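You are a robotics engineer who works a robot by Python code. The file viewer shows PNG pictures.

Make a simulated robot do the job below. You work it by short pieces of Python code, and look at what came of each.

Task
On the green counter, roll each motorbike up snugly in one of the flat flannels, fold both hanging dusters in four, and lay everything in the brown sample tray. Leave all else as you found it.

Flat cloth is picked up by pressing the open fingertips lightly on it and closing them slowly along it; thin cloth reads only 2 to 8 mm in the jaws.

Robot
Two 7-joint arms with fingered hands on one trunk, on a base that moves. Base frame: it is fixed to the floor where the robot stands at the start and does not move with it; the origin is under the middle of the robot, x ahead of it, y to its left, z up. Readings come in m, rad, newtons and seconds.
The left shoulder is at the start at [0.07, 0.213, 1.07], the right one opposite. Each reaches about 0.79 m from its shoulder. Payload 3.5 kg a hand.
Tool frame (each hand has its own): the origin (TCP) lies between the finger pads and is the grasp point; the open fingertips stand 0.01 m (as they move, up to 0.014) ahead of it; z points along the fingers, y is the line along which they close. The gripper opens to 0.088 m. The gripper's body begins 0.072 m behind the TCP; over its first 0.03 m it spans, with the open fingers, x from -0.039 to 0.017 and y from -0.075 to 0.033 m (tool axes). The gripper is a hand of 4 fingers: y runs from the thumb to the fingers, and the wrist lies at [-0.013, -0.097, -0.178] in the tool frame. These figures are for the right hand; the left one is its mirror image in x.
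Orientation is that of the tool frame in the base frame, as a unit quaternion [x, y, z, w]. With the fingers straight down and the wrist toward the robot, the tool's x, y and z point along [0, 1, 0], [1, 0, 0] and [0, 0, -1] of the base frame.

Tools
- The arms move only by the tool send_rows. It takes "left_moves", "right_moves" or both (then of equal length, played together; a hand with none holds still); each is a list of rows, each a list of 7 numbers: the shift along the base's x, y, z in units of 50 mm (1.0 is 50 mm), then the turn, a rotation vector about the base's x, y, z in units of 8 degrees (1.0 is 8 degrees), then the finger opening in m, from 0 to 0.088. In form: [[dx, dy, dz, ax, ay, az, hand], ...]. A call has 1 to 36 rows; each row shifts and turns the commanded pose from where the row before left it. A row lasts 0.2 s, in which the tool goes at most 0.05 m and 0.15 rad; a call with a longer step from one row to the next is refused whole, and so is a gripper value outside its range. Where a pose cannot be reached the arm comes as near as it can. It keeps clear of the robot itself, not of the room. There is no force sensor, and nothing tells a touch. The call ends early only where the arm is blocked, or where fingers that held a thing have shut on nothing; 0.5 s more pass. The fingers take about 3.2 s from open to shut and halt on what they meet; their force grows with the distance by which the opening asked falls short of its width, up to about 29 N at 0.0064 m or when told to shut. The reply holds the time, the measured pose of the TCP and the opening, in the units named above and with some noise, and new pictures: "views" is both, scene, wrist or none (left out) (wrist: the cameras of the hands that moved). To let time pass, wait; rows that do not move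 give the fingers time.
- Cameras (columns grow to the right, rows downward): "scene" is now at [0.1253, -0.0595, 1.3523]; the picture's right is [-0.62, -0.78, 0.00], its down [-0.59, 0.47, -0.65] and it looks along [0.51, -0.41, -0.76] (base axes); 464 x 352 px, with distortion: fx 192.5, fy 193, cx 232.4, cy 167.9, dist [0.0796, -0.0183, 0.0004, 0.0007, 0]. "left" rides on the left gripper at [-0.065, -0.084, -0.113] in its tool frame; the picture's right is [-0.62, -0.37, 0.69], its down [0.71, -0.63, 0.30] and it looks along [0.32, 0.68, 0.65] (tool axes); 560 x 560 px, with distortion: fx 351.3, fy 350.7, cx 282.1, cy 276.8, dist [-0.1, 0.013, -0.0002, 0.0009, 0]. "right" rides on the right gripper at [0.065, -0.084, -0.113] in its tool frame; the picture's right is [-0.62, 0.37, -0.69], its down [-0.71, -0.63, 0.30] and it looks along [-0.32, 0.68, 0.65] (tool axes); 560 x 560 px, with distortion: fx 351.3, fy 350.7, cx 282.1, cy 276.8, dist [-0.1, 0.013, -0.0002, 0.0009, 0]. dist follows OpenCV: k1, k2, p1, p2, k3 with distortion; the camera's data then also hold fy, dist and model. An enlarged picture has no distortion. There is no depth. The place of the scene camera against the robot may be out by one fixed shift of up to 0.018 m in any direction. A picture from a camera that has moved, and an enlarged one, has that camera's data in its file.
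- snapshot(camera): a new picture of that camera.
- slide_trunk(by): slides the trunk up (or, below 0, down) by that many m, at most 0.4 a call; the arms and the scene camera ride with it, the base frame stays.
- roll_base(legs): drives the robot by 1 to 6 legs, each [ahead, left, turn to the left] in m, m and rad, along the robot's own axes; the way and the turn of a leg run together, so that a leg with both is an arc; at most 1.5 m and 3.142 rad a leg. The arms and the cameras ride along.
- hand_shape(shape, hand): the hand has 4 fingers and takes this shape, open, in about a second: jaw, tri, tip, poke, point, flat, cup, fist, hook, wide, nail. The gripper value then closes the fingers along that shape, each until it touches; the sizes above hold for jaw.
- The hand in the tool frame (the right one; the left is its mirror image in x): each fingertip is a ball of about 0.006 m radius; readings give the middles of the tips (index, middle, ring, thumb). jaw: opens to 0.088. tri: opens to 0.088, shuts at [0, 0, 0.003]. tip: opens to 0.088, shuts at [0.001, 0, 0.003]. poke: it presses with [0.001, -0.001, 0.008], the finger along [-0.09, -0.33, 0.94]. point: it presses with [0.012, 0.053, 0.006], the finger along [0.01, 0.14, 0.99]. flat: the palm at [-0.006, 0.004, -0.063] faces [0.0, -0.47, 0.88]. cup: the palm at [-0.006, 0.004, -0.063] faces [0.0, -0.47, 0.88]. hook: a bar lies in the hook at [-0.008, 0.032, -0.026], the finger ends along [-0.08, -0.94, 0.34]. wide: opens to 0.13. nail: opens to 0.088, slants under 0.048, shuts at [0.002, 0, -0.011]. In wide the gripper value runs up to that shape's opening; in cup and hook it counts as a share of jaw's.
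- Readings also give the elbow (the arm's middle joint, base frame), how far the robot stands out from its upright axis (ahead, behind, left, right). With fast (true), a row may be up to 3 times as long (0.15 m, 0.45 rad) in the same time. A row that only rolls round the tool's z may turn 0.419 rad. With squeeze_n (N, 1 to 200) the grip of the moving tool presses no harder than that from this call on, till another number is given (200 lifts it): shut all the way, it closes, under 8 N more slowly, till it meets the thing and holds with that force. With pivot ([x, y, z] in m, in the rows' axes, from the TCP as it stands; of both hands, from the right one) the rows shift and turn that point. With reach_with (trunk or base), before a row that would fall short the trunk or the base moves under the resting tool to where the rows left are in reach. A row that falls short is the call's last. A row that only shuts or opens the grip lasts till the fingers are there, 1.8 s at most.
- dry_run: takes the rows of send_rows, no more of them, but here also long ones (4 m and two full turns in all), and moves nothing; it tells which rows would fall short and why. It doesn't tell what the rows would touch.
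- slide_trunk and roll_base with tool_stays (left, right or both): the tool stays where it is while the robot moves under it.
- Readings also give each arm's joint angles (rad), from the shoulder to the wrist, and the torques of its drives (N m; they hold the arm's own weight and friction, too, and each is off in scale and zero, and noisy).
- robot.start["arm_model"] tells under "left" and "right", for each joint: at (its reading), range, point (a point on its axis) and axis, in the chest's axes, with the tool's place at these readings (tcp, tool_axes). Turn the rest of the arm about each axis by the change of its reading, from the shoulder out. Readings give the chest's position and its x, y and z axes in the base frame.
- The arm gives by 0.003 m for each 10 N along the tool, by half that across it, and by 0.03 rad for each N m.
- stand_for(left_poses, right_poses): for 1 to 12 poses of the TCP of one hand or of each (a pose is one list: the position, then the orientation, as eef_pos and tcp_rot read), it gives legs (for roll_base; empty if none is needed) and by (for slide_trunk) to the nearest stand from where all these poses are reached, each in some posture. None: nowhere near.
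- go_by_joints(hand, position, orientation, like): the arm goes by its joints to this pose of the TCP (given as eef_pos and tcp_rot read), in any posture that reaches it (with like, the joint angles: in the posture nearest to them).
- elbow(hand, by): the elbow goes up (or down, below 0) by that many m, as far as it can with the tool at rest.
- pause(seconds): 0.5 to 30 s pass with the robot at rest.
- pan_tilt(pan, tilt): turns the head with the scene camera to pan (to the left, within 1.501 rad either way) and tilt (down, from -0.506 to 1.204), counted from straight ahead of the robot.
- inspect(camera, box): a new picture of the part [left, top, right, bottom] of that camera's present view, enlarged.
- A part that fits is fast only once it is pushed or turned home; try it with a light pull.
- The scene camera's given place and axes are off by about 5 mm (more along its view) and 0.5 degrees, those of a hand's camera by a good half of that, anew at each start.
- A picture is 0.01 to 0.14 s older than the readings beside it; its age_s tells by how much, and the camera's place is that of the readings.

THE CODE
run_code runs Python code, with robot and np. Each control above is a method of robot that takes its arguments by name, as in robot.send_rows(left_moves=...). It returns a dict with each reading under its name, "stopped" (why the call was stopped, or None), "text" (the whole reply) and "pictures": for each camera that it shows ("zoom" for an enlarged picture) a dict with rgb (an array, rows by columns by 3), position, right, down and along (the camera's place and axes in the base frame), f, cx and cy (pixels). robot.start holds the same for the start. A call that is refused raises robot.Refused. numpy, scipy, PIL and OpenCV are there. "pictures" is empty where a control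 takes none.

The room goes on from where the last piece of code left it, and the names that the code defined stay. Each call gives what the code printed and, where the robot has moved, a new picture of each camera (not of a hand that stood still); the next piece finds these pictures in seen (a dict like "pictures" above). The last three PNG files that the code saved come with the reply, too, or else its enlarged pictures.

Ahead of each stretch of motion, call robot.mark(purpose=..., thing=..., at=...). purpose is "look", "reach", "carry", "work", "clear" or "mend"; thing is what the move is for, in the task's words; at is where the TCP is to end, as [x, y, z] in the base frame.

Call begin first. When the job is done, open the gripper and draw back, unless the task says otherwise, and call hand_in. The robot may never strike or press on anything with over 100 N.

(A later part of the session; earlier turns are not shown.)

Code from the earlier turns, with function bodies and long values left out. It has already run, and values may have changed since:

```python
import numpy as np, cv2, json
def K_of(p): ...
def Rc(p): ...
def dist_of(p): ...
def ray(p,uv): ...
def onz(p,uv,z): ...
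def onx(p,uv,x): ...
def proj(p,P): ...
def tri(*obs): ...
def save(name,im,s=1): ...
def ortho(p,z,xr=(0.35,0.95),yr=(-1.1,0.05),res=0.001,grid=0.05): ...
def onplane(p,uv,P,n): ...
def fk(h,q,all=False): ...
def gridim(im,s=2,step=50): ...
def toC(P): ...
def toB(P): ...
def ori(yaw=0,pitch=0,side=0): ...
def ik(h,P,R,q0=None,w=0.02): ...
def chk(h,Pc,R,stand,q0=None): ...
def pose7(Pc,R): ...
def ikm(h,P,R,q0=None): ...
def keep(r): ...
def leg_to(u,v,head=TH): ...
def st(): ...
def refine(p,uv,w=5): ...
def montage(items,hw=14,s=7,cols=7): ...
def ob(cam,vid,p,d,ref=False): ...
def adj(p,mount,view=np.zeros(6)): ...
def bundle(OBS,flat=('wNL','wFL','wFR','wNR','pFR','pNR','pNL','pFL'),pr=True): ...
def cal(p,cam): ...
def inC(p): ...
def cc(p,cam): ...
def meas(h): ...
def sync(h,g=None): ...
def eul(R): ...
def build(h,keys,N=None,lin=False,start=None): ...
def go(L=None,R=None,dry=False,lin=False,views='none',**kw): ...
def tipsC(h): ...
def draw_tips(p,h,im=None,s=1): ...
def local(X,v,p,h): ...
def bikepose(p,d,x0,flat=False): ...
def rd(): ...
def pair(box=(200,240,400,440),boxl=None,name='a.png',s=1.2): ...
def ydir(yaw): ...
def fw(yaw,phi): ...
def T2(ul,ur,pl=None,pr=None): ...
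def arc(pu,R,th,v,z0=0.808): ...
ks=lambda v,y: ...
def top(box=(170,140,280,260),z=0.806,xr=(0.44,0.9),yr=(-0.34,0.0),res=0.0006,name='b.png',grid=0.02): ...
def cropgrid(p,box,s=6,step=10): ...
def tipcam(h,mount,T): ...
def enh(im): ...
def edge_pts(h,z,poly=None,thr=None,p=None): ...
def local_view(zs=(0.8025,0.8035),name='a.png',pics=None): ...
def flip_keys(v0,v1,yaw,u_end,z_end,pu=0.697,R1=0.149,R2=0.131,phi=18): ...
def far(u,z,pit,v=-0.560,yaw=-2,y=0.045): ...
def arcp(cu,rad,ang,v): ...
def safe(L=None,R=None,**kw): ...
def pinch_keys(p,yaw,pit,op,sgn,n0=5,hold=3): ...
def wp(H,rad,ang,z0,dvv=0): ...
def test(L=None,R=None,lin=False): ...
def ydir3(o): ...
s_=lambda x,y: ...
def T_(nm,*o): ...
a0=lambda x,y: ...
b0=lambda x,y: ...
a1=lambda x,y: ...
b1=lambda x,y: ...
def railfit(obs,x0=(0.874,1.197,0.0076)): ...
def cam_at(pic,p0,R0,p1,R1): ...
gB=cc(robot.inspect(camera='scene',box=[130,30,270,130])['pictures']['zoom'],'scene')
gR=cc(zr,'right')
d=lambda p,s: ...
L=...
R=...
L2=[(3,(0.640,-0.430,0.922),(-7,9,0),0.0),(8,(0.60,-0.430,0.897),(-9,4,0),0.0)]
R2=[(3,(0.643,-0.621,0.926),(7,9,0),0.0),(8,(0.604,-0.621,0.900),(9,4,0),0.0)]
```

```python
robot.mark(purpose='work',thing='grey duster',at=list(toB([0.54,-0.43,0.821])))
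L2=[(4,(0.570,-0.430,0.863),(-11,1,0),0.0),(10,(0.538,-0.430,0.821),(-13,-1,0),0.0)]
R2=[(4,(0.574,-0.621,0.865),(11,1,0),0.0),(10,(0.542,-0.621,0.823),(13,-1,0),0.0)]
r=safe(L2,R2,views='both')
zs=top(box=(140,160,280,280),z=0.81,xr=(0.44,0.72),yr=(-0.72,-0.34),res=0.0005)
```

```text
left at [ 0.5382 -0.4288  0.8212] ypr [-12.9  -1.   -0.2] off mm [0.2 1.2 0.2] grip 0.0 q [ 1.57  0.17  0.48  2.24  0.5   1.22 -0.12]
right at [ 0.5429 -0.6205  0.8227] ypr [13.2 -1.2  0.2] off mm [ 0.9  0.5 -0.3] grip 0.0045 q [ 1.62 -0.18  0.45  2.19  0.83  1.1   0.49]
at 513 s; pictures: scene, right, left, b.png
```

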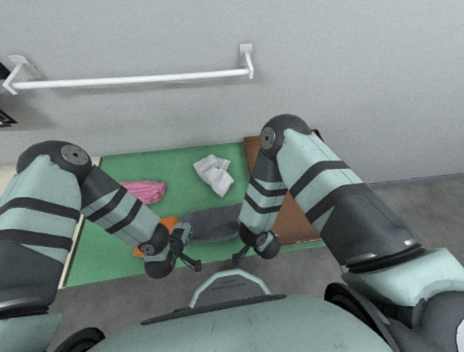

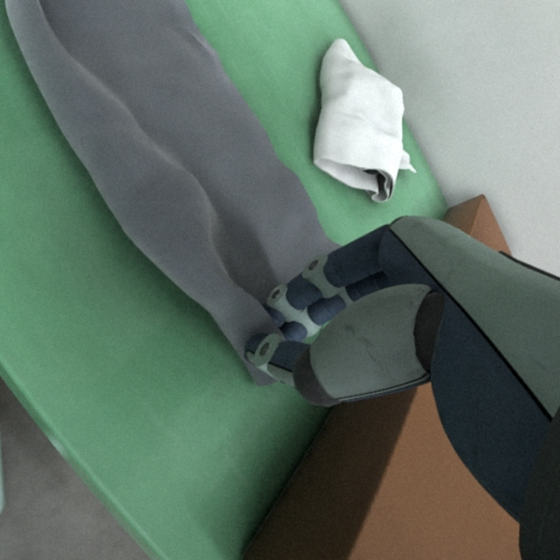

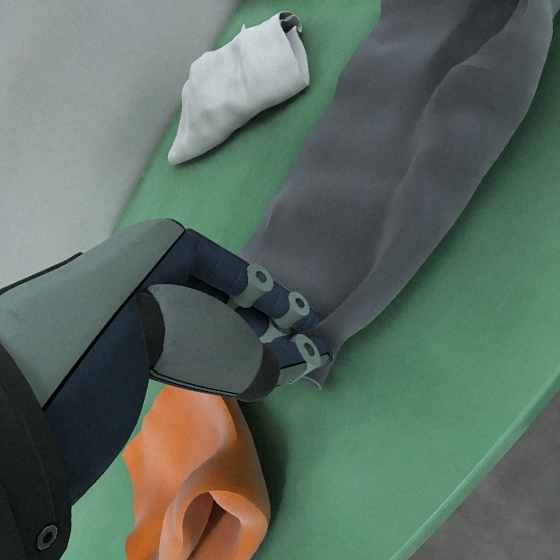

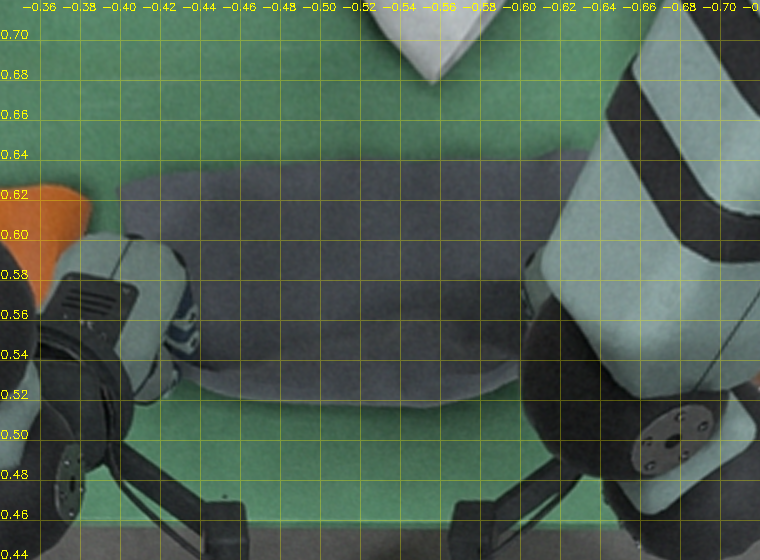

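```python
robot.mark(purpose='clear',thing='grey duster',at=list(toB([0.56,-0.36,0.90])))
L2=[(6,(0.520,-0.426,0.823),(-15,-4,0),0.036),(7,None,None,0.036),(11,(0.523,-0.424,0.862),(-20,-5,0),0.036),(18,(0.58,-0.36,0.93),(-35,-3,0),0.036)]
R2=[(6,(0.524,-0.625,0.825),(15,-4,0),0.036),(7,None,None,0.036),(11,(0.528,-0.626,0.866),(22,-5,0),0.036),(18,(0.57,-0.65,0.895),(55,-2,0),0.05)]
r=safe(L2,R2,views='both')
zs=top(box=(140,160,280,280),z=0.81,xr=(0.44,0.72),yr=(-0.72,-0.34),res=0.0005)
```

```text
left at [ 0.5801 -0.3586  0.9305] ypr [-35.1  -2.9  -0.2] off mm [0.1 1.4 0.5] grip 0.0351 q [ 2.18  0.63  0.11  2.41 -0.12  0.56 -1.2 ]
right at [ 0.5709 -0.6493  0.8958] ypr [55.1 -2.2 -0.3] off mm [0.9 0.7 0.8] grip 0.0483 q [ 2.    0.3   0.13  2.3  -0.37  0.52 -1.36]
at 517 s; pictures: scene, right, left, b.png
```

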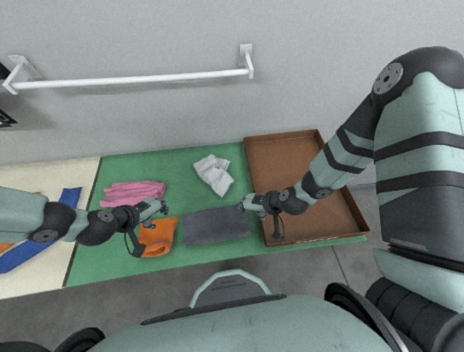

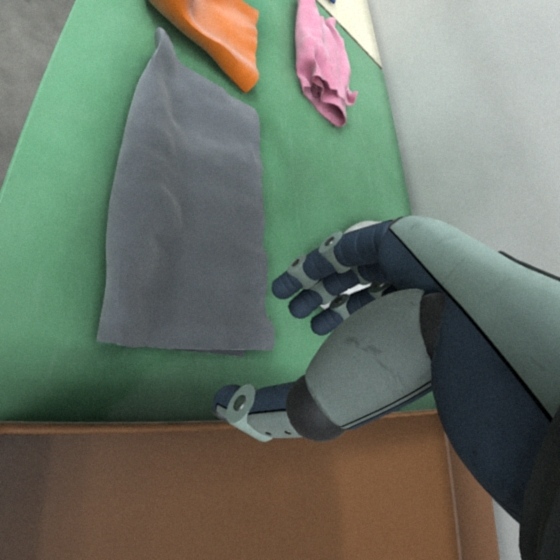

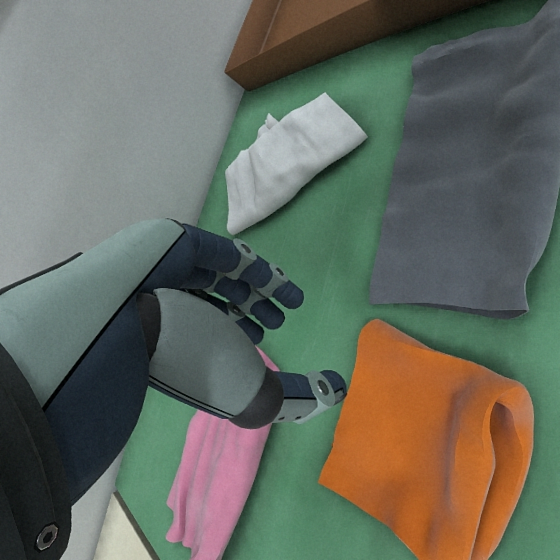

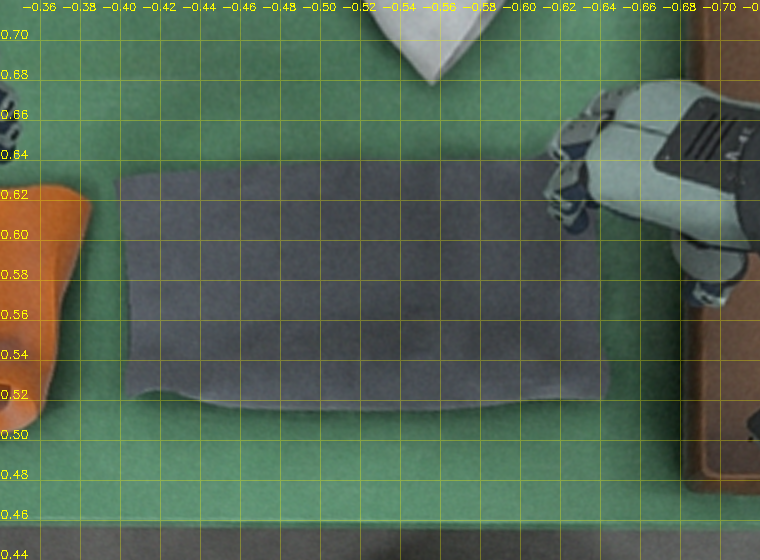

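```python
zl=robot.inspect(camera='left',box=[350,200,550,360])['pictures']['zoom'];zr=robot.inspect(camera='right',box=[85,240,295,400])['pictures']['zoom']
a=ortho(cc(zl,'left'),0.804,xr=(0.49,0.67),yr=(-0.45,-0.37),res=0.0002,grid=0.01);b=ortho(cc(zr,'right'),0.804,xr=(0.49,0.67),yr=(-0.67,-0.59),res=0.0002,grid=0.01)
save('a.png',cv2.convertScaleAbs(np.hstack([a,b]),alpha=1.7,beta=-30))
save('c.png',cv2.convertScaleAbs(np.vstack([zl['rgb'][:420],zr['rgb'][:420]]),alpha=1.7,beta=-30),1.3)
```

```text
at 517 s; pictures: a.png, c.png
```

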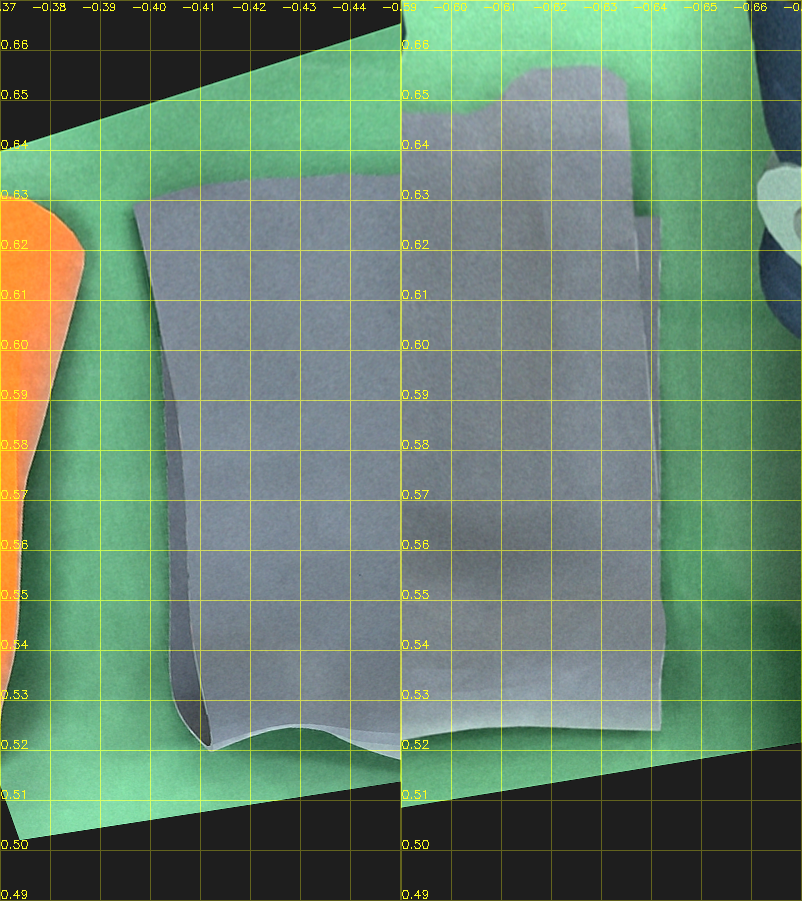

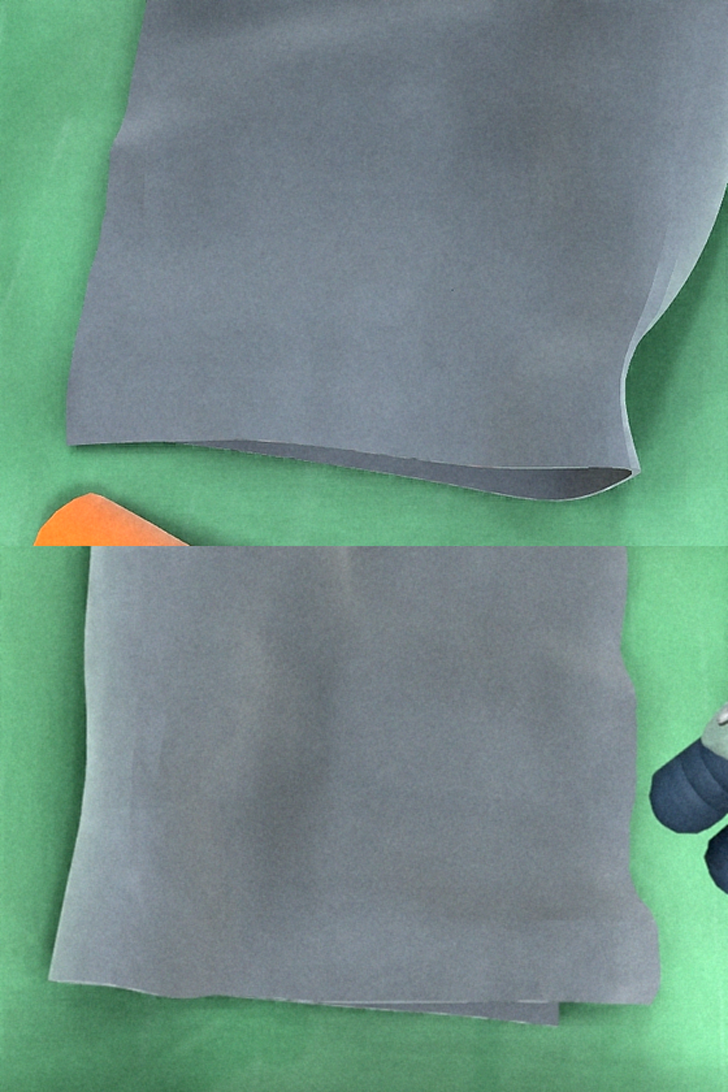

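```python
zr=robot.inspect(camera='right',box=[195,315,285,375])['pictures']['zoom'];zl=robot.inspect(camera='left',box=[362,270,452,330])['pictures']['zoom']
save('c.png',cv2.convertScaleAbs(np.vstack([zr['rgb'],zl['rgb']]),alpha=2.0,beta=-60),1.5)
print(np.round(onplane(gR,(367/1.5,605/1.5),[0,-0.636,0],[0,1,0]),3),np.round(onplane(gR,(367/1.5,605/1.5),[0,-0.63,0],[0,1,0]),3))
print(np.round(onplane(gB,(510/1.5,407/1.5),[0.86,0,0],[1,0,0]),3),np.round(onplane(gB,(510/1.5,407/1.5),[0.87,0,0],[1,0,0]),3))
```

```text
[ 0.844 -0.636  1.092] [ 0.855 -0.63   1.09 ]
[ 0.86  -0.63   1.081] [ 0.87  -0.631  1.073]
at 517 s; pictures: c.png
```

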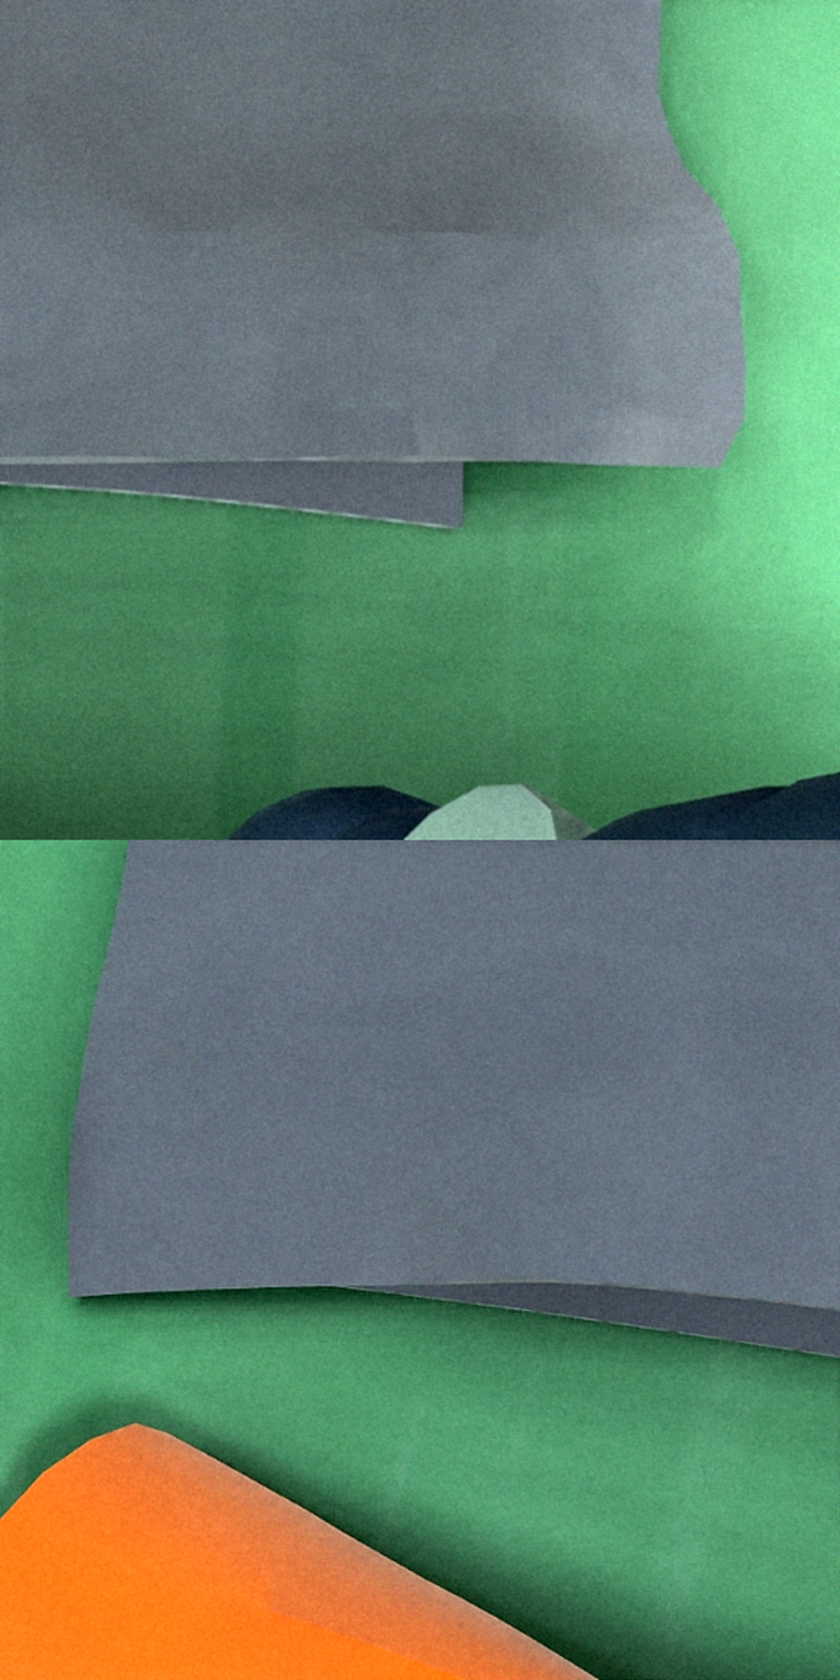

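```python
pm=np.array([0.575,-0.5155,0.8087])
robot.mark(purpose='work',thing='grey duster',at=list(toB(pm)))
L=[(10,(0.68,-0.30,0.96),(-35,0,0),0.036)]
R=[(8,(0.575,-0.53,0.85),(88,0,0),0.065),(11,tuple(pm+[0,0,0.013]),(92,0,0),0.065),(14,tuple(pm),(92,0,0),0.065)]
r=safe(L,R,views='both');rd();print(tipsC('right'))
```

```text
left at [ 0.6796 -0.2982  0.9603] ypr [-35.    0.   -0.3] off mm [-0.4  1.8  0.3] grip 0.0351 q [ 2.31  0.67  0.05  2.08 -0.12  0.15 -1.18]
right at [ 0.5747 -0.5135  0.8115] ypr [92.2  0.2  0.1] off mm [-0.3  2.   2.8] grip 0.0627 q [ 1.68 -0.08  0.3   1.74 -0.36  0.1  -1.53]
  left tq [9.81, -3.99, 2.63, -0.74, -0.91, 0.14, 0.06] tips [[-5.7, 24.2, 4.5], [10.5, 23.9, 2.6], [22.7, 24.2, 0.5], [0.5, -25.2, 3.1]]
  right tq [10.9, 0.31, 0.76, -0.7, -0.12, -0.04, -0.06] tips [[4.5, 37.8, 3.6], [-8.5, 38.2, 3.6], [-23.8, 39.0, -0.2], [0.0, -40.2, 2.4]]
[[ 0.5687 -0.4759  0.8081]
 [ 0.5817 -0.475   0.808 ]
 [ 0.597  -0.4736  0.8118]
 [ 0.5762 -0.5536  0.8089]]
at 520 s; pictures: scene, right, left
```

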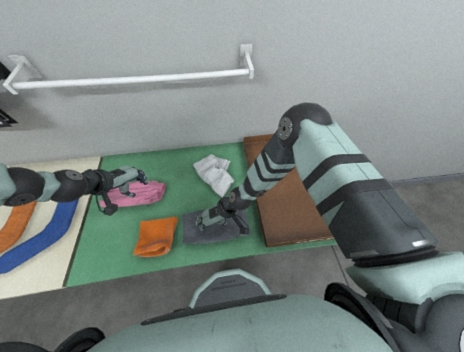

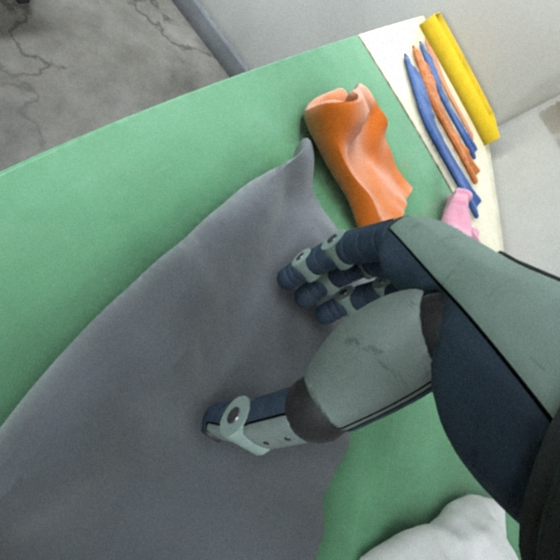

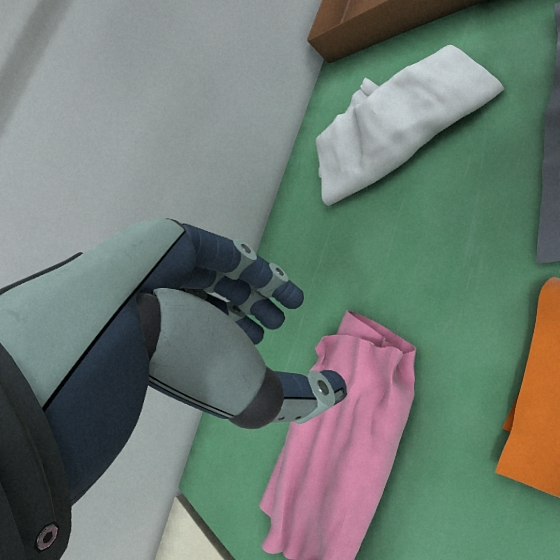

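```python
r=safe(R=[(14,tuple(pm+[0,0,0.0010]),(92,0.4,0),0.0)],lin=True,views='both',squeeze_n=11)
rd()
zs=top(box=(140,160,280,280),z=0.806,xr=(0.44,0.72),yr=(-0.72,-0.34),res=0.0005)
```

```text
right at [ 0.5748 -0.5143  0.8127] ypr [92.2  0.2  0.1] off mm [-0.2  1.2  3. ] grip 0.0 q [ 1.68 -0.08  0.3   1.74 -0.37  0.1  -1.53]
  left tq [10.38, -3.99, 2.59, -0.47, -0.86, 0.22, 0.07] tips [[-5.7, 24.2, 4.5], [10.5, 23.9, 2.6], [22.7, 24.2, 0.5], [0.5, -25.2, 3.1]]
  right tq [10.72, 0.21, 1.39, -0.28, -0.42, 0.19, -0.09] tips [[5.0, 3.6, 4.3], [-8.7, 1.7, 3.0], [-23.0, 0.0, 0.6], [-1.5, -10.3, 2.4]]
at 527 s; pictures: scene, right, b.png
```

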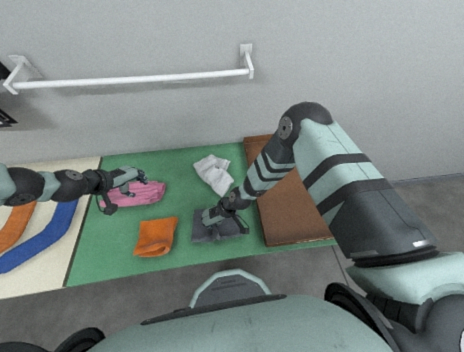

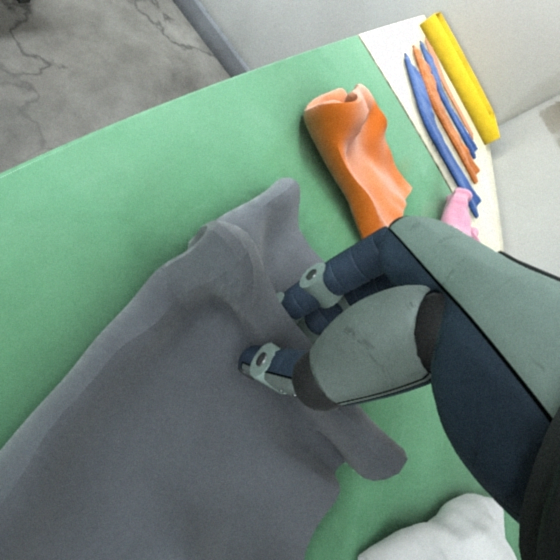

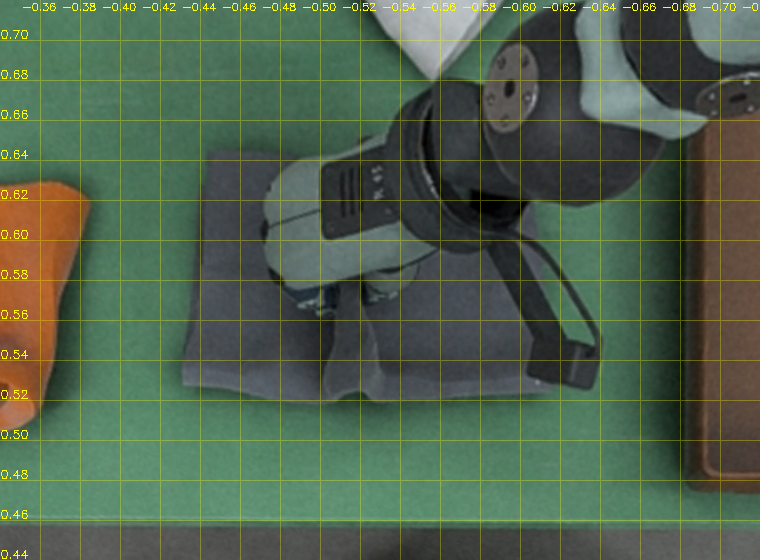

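```python
robot.mark(purpose='work',thing='grey duster',at=list(toB([0.58,-0.44,0.917])))
r=safe(R=[(3,(0.576,-0.514,0.832),(92,2,0),0.0),(9,(0.578,-0.495,0.905),(91,14,0),0.0),(14,(0.58,-0.442,0.917),(90,23,0),0.0)],views='both')
zs=robot.inspect(camera='scene',box=[160,190,240,260])['pictures']['zoom'];save('b.png',cv2.convertScaleAbs(zs['rgb'],alpha=1.5,beta=-20),1.5)
```

```text
right at [ 0.5799 -0.4403  0.9182] ypr [90.  22.9 -0.1] off mm [-0.1  1.7  1.2] grip 0.0 q [ 1.75  0.05  0.42  1.86 -0.63  0.1  -1.61]
at 530 s; pictures: scene, right, b.png
```

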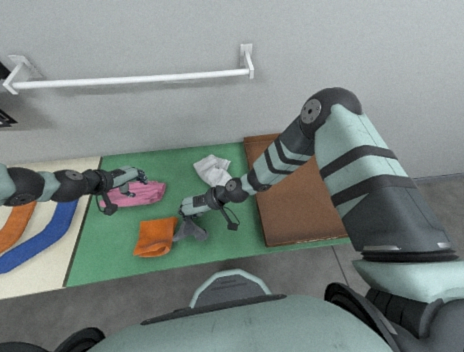

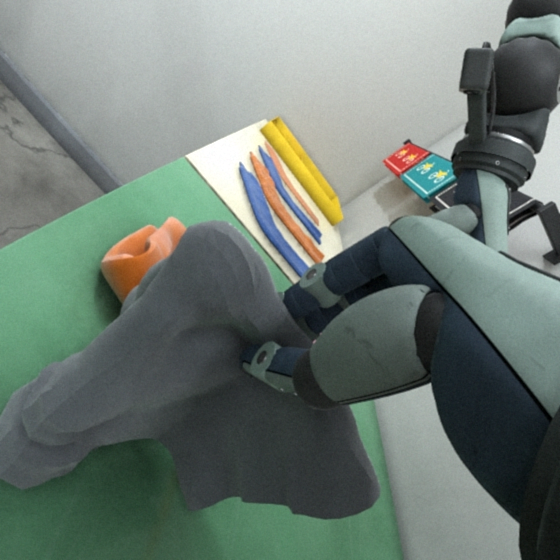

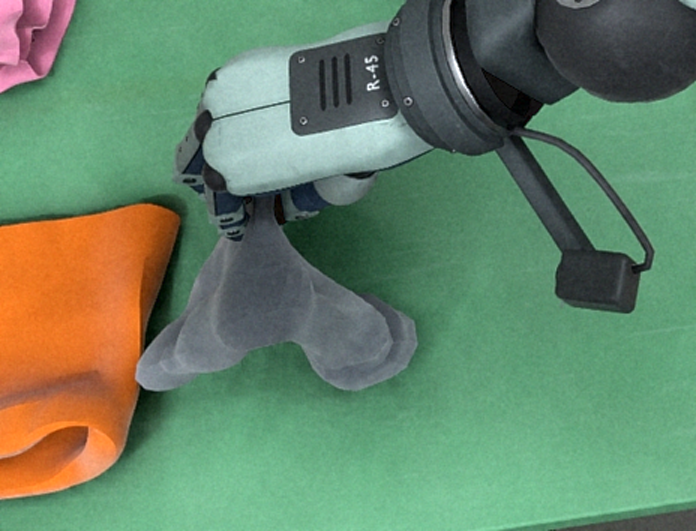

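```python
S=cc(zs,'scene');Rr=cc(r['pictures']['right'],'right');print(S['position'],Rr['position'])
for nm,a in [('B1',(415,335)),('B2',(350,390)),('B3',(390,345)),('A',(140,375)),('apex',(265,340))]:
    print(nm,[np.round(onz(S,(a[0]/1.5,a[1]/1.5),z),3) for z in (0.805,0.83,0.86,0.92)])
for uv in [(20,487),(0,420),(22,425),(160,440),(195,510),(330,518),(378,495),(215,222)]:
    print(uv,[np.round(onz(Rr,uv,z),3) for z in (0.805,0.83,0.86)])
```

```text
[ 0.3599 -0.5525  1.5191] [ 0.5131 -0.5614  0.9896]
B1 [array([ 0.547, -0.494,  0.805]), array([ 0.541, -0.496,  0.83 ]), array([ 0.533, -0.498,  0.86 ]), array([ 0.517, -0.503,  0.92 ])]
B2 [array([ 0.527, -0.463,  0.805]), array([ 0.521, -0.466,  0.83 ]), array([ 0.514, -0.469,  0.86 ]), array([ 0.5  , -0.477,  0.92 ])]
B3 [array([ 0.545, -0.482,  0.805]), array([ 0.538, -0.484,  0.83 ]), array([ 0.53 , -0.487,  0.86 ]), array([ 0.515, -0.493,  0.92 ])]
A [array([ 0.547, -0.367,  0.805]), array([ 0.541, -0.374,  0.83 ]), array([ 0.533, -0.382,  0.86 ]), array([ 0.517, -0.397,  0.92 ])]
apex [array([ 0.555, -0.425,  0.805]), array([ 0.548, -0.429,  0.83 ]), array([ 0.54 , -0.434,  0.86 ]), array([ 0.524, -0.445,  0.92 ])]
(20, 487) [array([ 0.554, -0.491,  0.805]), array([ 0.548, -0.5  ,  0.83 ]), array([ 0.542, -0.512,  0.86 ])]
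(0, 420) [array([ 0.529, -0.472,  0.805]), array([ 0.527, -0.485,  0.83 ]), array([ 0.524, -0.499,  0.86 ])]
(22, 425) [array([ 0.538, -0.468,  0.805]), array([ 0.535, -0.481,  0.83 ]), array([ 0.53 , -0.496,  0.86 ])]
(160, 440) [array([ 0.609, -0.428,  0.805]), array([ 0.596, -0.446,  0.83 ]), array([ 0.58 , -0.468,  0.86 ])]
(195, 510) [array([ 0.649, -0.453,  0.805]), array([ 0.631, -0.468,  0.83 ]), array([ 0.609, -0.485,  0.86 ])]
(330, 518) [array([ 0.799, -0.392,  0.805]), array([ 0.761, -0.415,  0.83 ]), array([ 0.714, -0.442,  0.86 ])]
(378, 495) [array([ 0.908, -0.319,  0.805]), array([ 0.855, -0.351,  0.83 ]), array([ 0.791, -0.391,  0.86 ])]
(215, 222) [array([ 0.557, -0.137,  0.805]), array([ 0.551, -0.194,  0.83 ]), array([ 0.544, -0.263,  0.86 ])]
at 530 s; pictures: none, as the robot has not moved
```

```python
robot.mark(purpose='work',thing='grey duster',at=list(toB([0.582,-0.485,0.908])))
r=safe(R=[(3,(0.581,-0.448,0.917),(90,34,0),0.0),(8,(0.582,-0.487,0.908),(90,42,0),0.0)],views='both')
zs=robot.inspect(camera='scene',box=[165,190,245,260])['pictures']['zoom'];save('b.png',cv2.convertScaleAbs(zs['rgb'],alpha=1.5,beta=-20),1.5)
```

```text
right at [ 0.5813 -0.4857  0.9084] ypr [90.1 42.1  0.1] off mm [-0.7  1.3  0.4] grip 0.0 q [ 1.48  0.27  0.35  1.7  -1.   -0.18 -1.82]
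at 532 s; pictures: scene, right, b.png
```

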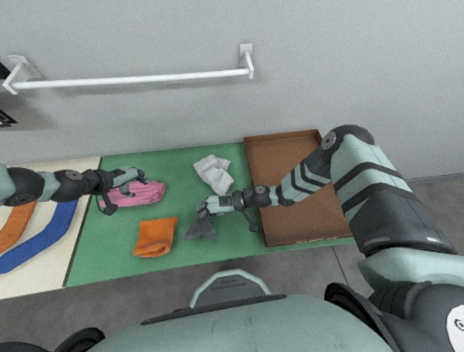

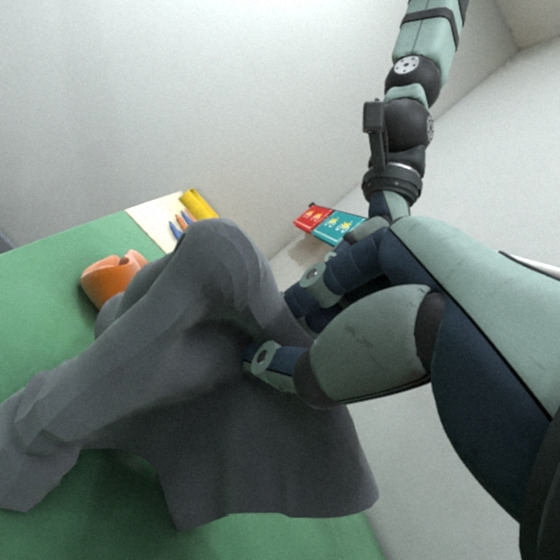

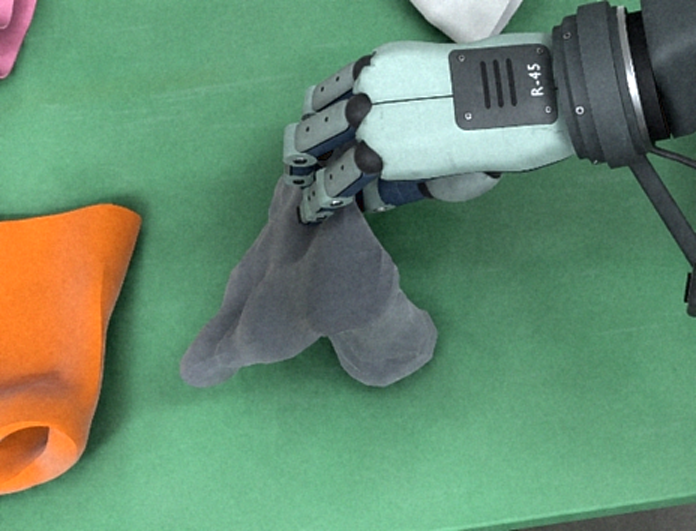

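```python
S=cc(zs,'scene');Rr=cc(r['pictures']['right'],'right');print(S['position'],Rr['position'])
for nm,a in [('B1',(436,340)),('B2',(380,386)),('A',(185,375)),('apex',(345,325))]:
    print(nm,[np.round(onz(S,(a[0]/1.5,a[1]/1.5),z),3) for z in (0.805,0.83,0.86,0.92)])
for uv in [(28,511),(0,405),(80,450),(150,462),(180,530)]:
    print(uv,[np.round(onz(Rr,uv,z),3) for z in (0.805,0.82,0.84)])
print(np.round(onplane(Rr,(215,220),[0.525,0,0],[1,0,0]),3))
```

```text
[ 0.3598 -0.553   1.5191] [ 0.5156 -0.6237  0.9363]
B1 [array([ 0.541, -0.521,  0.805]), array([ 0.535, -0.522,  0.83 ]), array([ 0.527, -0.524,  0.86 ]), array([ 0.512, -0.526,  0.92 ])]
B2 [array([ 0.524, -0.494,  0.805]), array([ 0.519, -0.496,  0.83 ]), array([ 0.512, -0.498,  0.86 ]), array([ 0.498, -0.503,  0.92 ])]
A [array([ 0.542, -0.405,  0.805]), array([ 0.536, -0.411,  0.83 ]), array([ 0.528, -0.417,  0.86 ]), array([ 0.513, -0.429,  0.92 ])]
apex [array([ 0.554, -0.48 ,  0.805]), array([ 0.547, -0.482,  0.83 ]), array([ 0.539, -0.485,  0.86 ]), array([ 0.523, -0.492,  0.92 ])]
(28, 511) [array([ 0.557, -0.519,  0.805]), array([ 0.552, -0.531,  0.82 ]), array([ 0.546, -0.547,  0.84 ])]
(0, 405) [array([ 0.525, -0.486,  0.805]), array([ 0.524, -0.502,  0.82 ]), array([ 0.522, -0.523,  0.84 ])]
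(80, 450) [array([ 0.566, -0.48 ,  0.805]), array([ 0.56 , -0.496,  0.82 ]), array([ 0.552, -0.518,  0.84 ])]
(150, 462) [array([ 0.606, -0.458,  0.805]), array([ 0.596, -0.477,  0.82 ]), array([ 0.582, -0.502,  0.84 ])]
(180, 530) [array([ 0.633, -0.487,  0.805]), array([ 0.619, -0.503,  0.82 ]), array([ 0.601, -0.524,  0.84 ])]
[ 0.525 -0.515  0.929]
at 532 s; pictures: none, as the robot has not moved
```

```python
robot.mark(purpose='work',thing='grey duster',at=list(toB([0.583,-0.535,0.895])))
r=safe(R=[(4,(0.5825,-0.513,0.906),(90,44,0),0.0),(8,(0.583,-0.538,0.895),(90,43,0),0.0)],views='both')
zs=robot.inspect(camera='scene',box=[172,190,252,260])['pictures']['zoom'];save('b.png',cv2.convertScaleAbs(zs['rgb'],alpha=1.5,beta=-20),1.5)
```

```text
right at [ 0.5829 -0.5368  0.8963] ypr [90.3 43.2  0.2] off mm [-0.1  1.2  1.3] grip 0.0 q [ 1.44  0.39  0.3   1.65 -1.06 -0.32 -1.84]
at 534 s; pictures: scene, right, b.png
```

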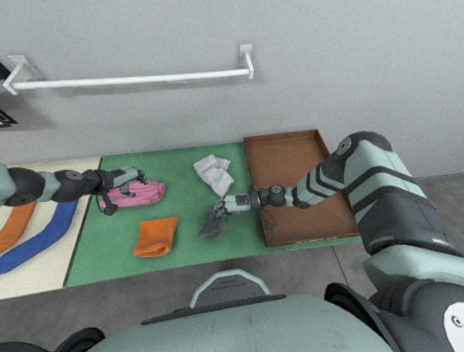

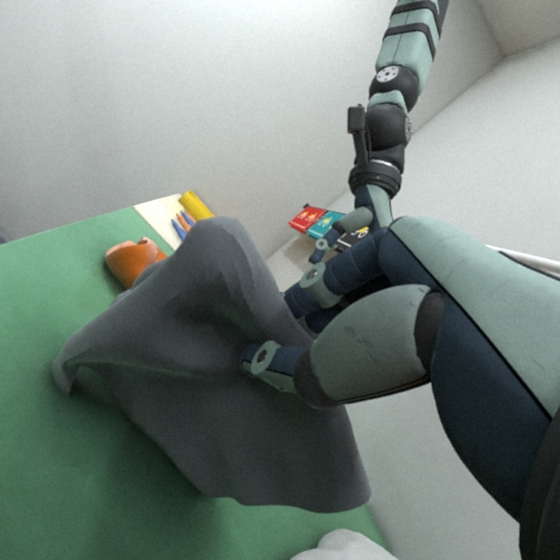

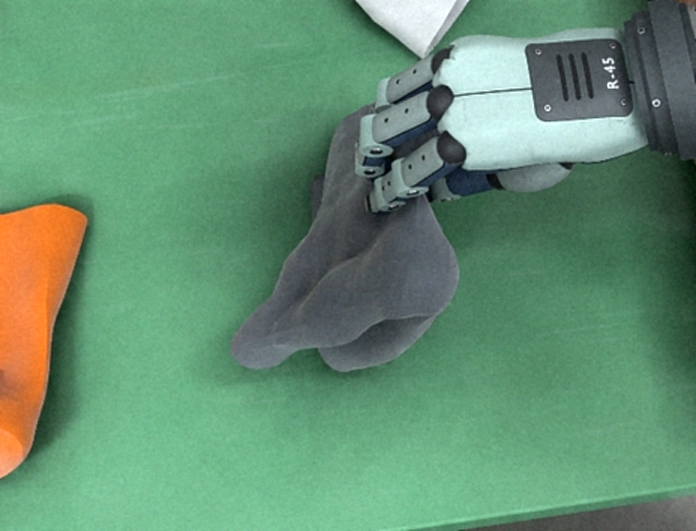

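```python
S=cc(zs,'scene');Rr=cc(r['pictures']['right'],'right');print(S['position'],Rr['position'])
for uv in [(55,370),(72,392),(120,408),(160,455),(205,497),(245,505),(340,513)]:
    print(uv,[np.round(onz(Rr,uv,z),3) for z in (0.805,0.82,0.84,0.87)])
print(np.round(onz(S,(316/1.5,180/1.5),0.806),3))
zr=robot.inspect(camera='right',box=[30,320,270,540])['pictures']['zoom'];save('c.png',cv2.convertScaleAbs(zr['rgb'],alpha=2.2,beta=-20),1.4)
```

```text
[ 0.3598 -0.5534  1.5199] [ 0.5175 -0.6752  0.9213]
(55, 370) [array([ 0.534, -0.51 ,  0.805]), array([ 0.532, -0.532,  0.82 ]), array([ 0.529, -0.56 ,  0.84 ]), array([ 0.525, -0.602,  0.87 ])]
(72, 392) [array([ 0.547, -0.515,  0.805]), array([ 0.543, -0.536,  0.82 ]), array([ 0.538, -0.563,  0.84 ]), array([ 0.53 , -0.605,  0.87 ])]
(120, 408) [array([ 0.573, -0.501,  0.805]), array([ 0.566, -0.524,  0.82 ]), array([ 0.557, -0.554,  0.84 ]), array([ 0.542, -0.598,  0.87 ])]
(160, 455) [array([ 0.605, -0.513,  0.805]), array([ 0.594, -0.534,  0.82 ]), array([ 0.579, -0.562,  0.84 ]), array([ 0.556, -0.604,  0.87 ])]
(205, 497) [array([ 0.64 , -0.52 ,  0.805]), array([ 0.624, -0.54 ,  0.82 ]), array([ 0.603, -0.567,  0.84 ]), array([ 0.572, -0.607,  0.87 ])]
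(245, 505) [array([ 0.676, -0.504,  0.805]), array([ 0.656, -0.526,  0.82 ]), array([ 0.629, -0.556,  0.84 ]), array([ 0.588, -0.6  ,  0.87 ])]
(340, 513) [array([ 0.833, -0.428,  0.805]), array([ 0.793, -0.46 ,  0.82 ]), array([ 0.738, -0.502,  0.84 ]), array([ 0.657, -0.566,  0.87 ])]
[ 0.622 -0.497  0.806]
at 534 s; pictures: c.png
```

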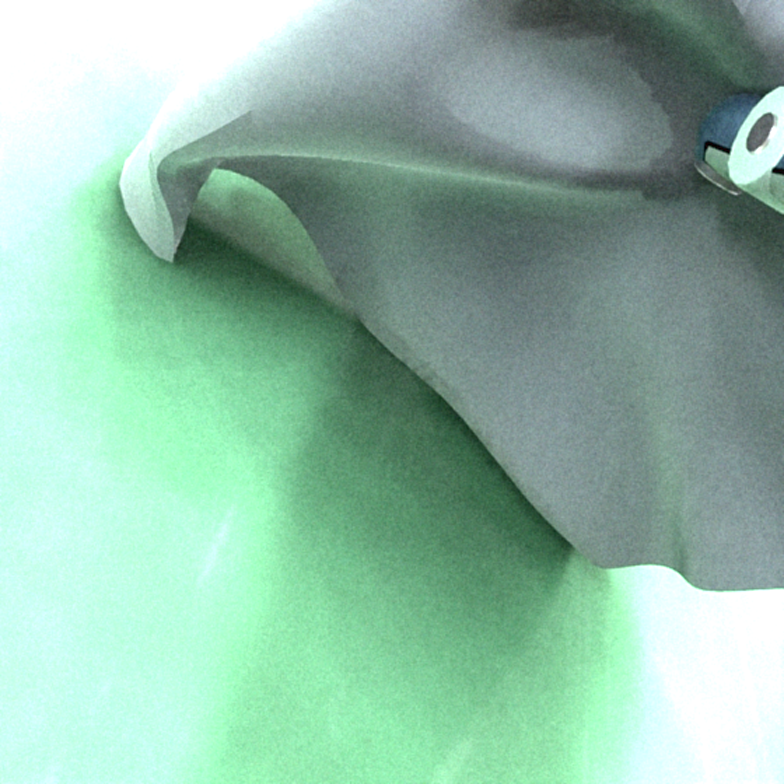

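```python
robot.mark(purpose='work',thing='grey duster',at=list(toB([0.583,-0.577,0.821])))
r=safe(R=[(4,(0.583,-0.562,0.872),(90,36,0),0.0),(8,(0.583,-0.574,0.842),(90,27,0),0.0),(12,(0.583,-0.577,0.820),(90,20,0),0.0)],views='both')
zs=robot.inspect(camera='scene',box=[172,190,252,260])['pictures']['zoom'];save('c.png',cv2.convertScaleAbs(zs['rgb'],alpha=1.5,beta=-20),1.5)
zs=top(box=(140,160,280,280),z=0.81,xr=(0.44,0.72),yr=(-0.72,-0.34),res=0.0005)
```

```text
right at [ 0.5834 -0.5756  0.8217] ypr [89.8 19.8  0.3] off mm [0.4 1.4 1.7] grip 0.0 q [ 1.53  0.27  0.18  1.68 -0.79 -0.12 -1.83]
at 537 s; pictures: scene, right, c.png, b.png
```

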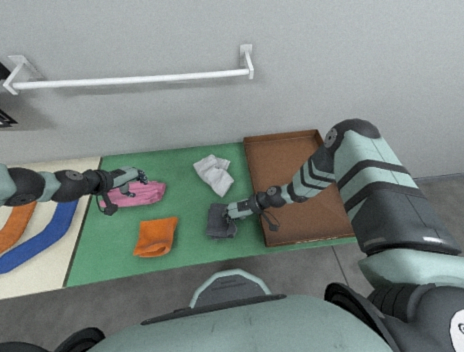

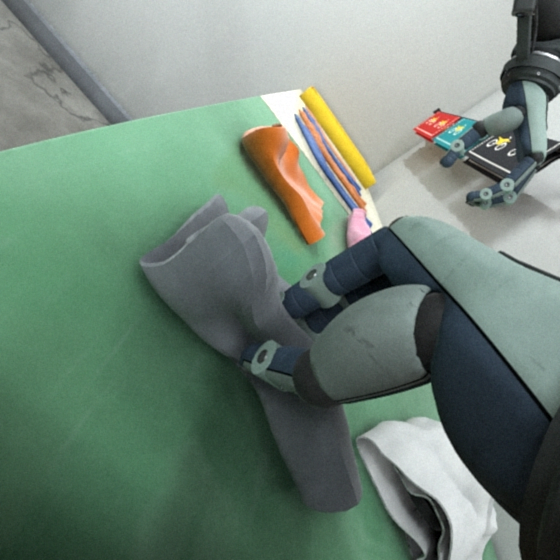

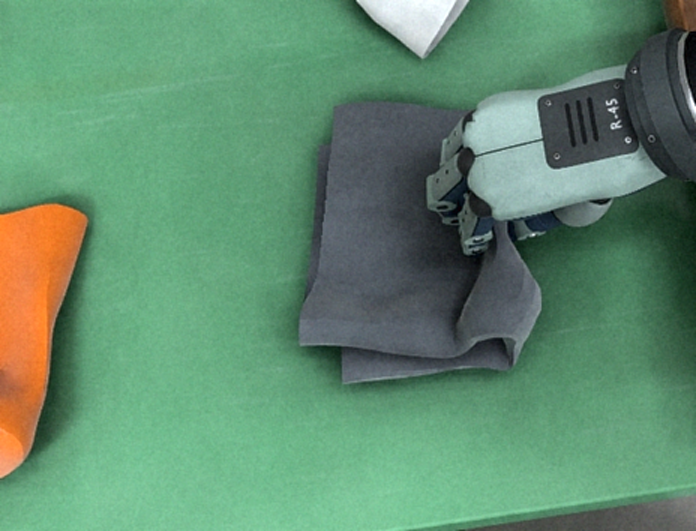

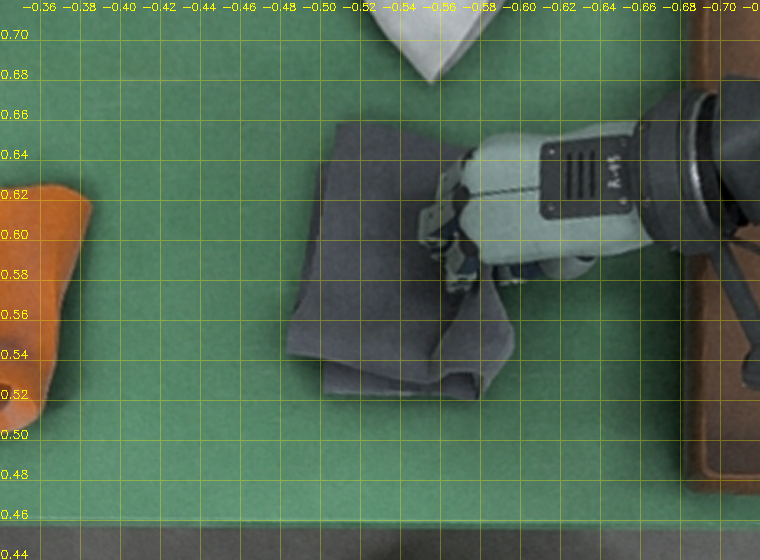

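```python
robot.mark(purpose='clear',thing='grey duster',at=list(toB([0.585,-0.62,0.895])))
r=safe(R=[(6,(0.583,-0.575,0.830),(90,22,0),0.04),(7,None,None,0.04),(11,(0.583,-0.600,0.846),(90,22,0),0.04),(16,(0.583,-0.63,0.895),(90,18,0),0.04)],lin=True,views='both')
zs=robot.inspect(camera='scene',box=[182,195,252,255])['pictures']['zoom'];save('c.png',cv2.convertScaleAbs(zs['rgb'],alpha=1.5,beta=-20),1.5)
zs=top(box=(140,160,280,280),z=0.81,xr=(0.44,0.72),yr=(-0.72,-0.34),res=0.0005)
```

```text
right at [ 0.5827 -0.6294  0.8961] ypr [90.1 17.7  0. ] off mm [-0.3  0.6  1.1] grip 0.0396 q [ 1.84  0.36  0.02  1.94 -0.8  -0.19 -1.86]
at 541 s; pictures: scene, right, c.png, b.png
```

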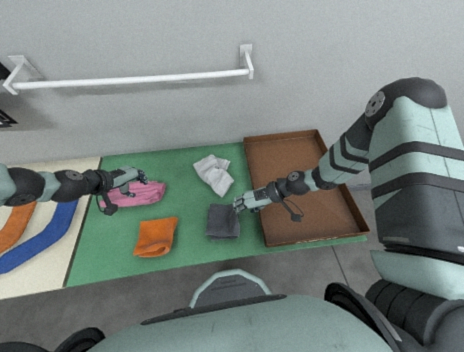

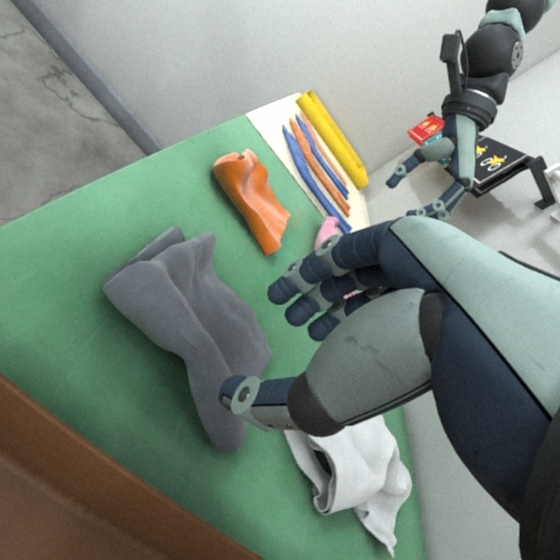

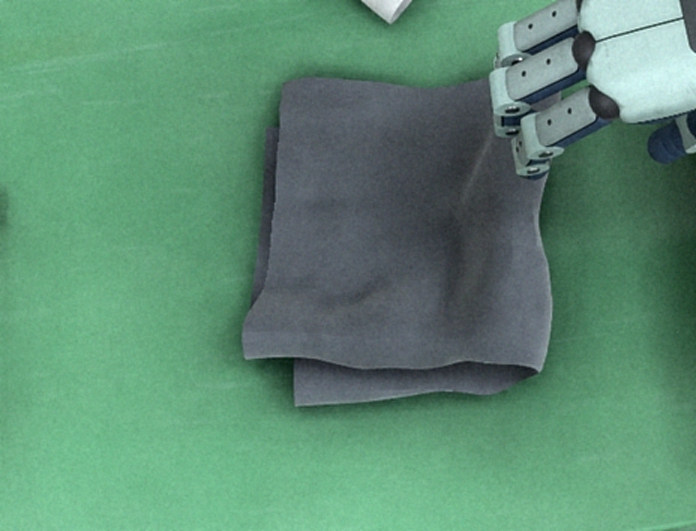

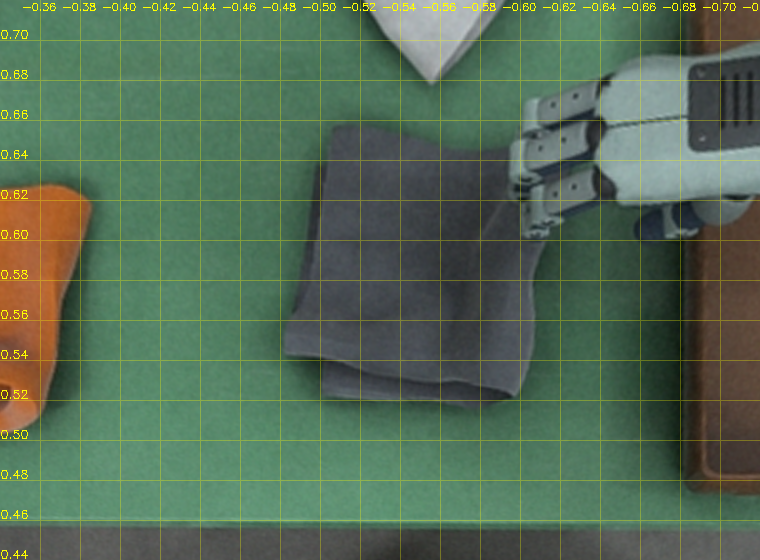

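```python
zt=robot.inspect(camera='scene',box=[230,115,385,260])['pictures']['zoom'];St=cc(zt,'scene')
save('a.png',ortho(St,0.85,xr=(0.44,0.98),yr=(-1.10,-0.62),res=0.0007,grid=0.02))
Rr=cc(r['pictures']['right'],'right')
zr=robot.inspect(camera='right',box=[80,210,330,460])['pictures']['zoom']
save('c.png',cv2.convertScaleAbs(ortho(cc(zr,'right'),0.815,xr=(0.50,0.68),yr=(-0.66,-0.46),res=0.0003,grid=0.01),alpha=1.6,beta=-20))
```

```text
at 541 s; pictures: a.png, c.png
```

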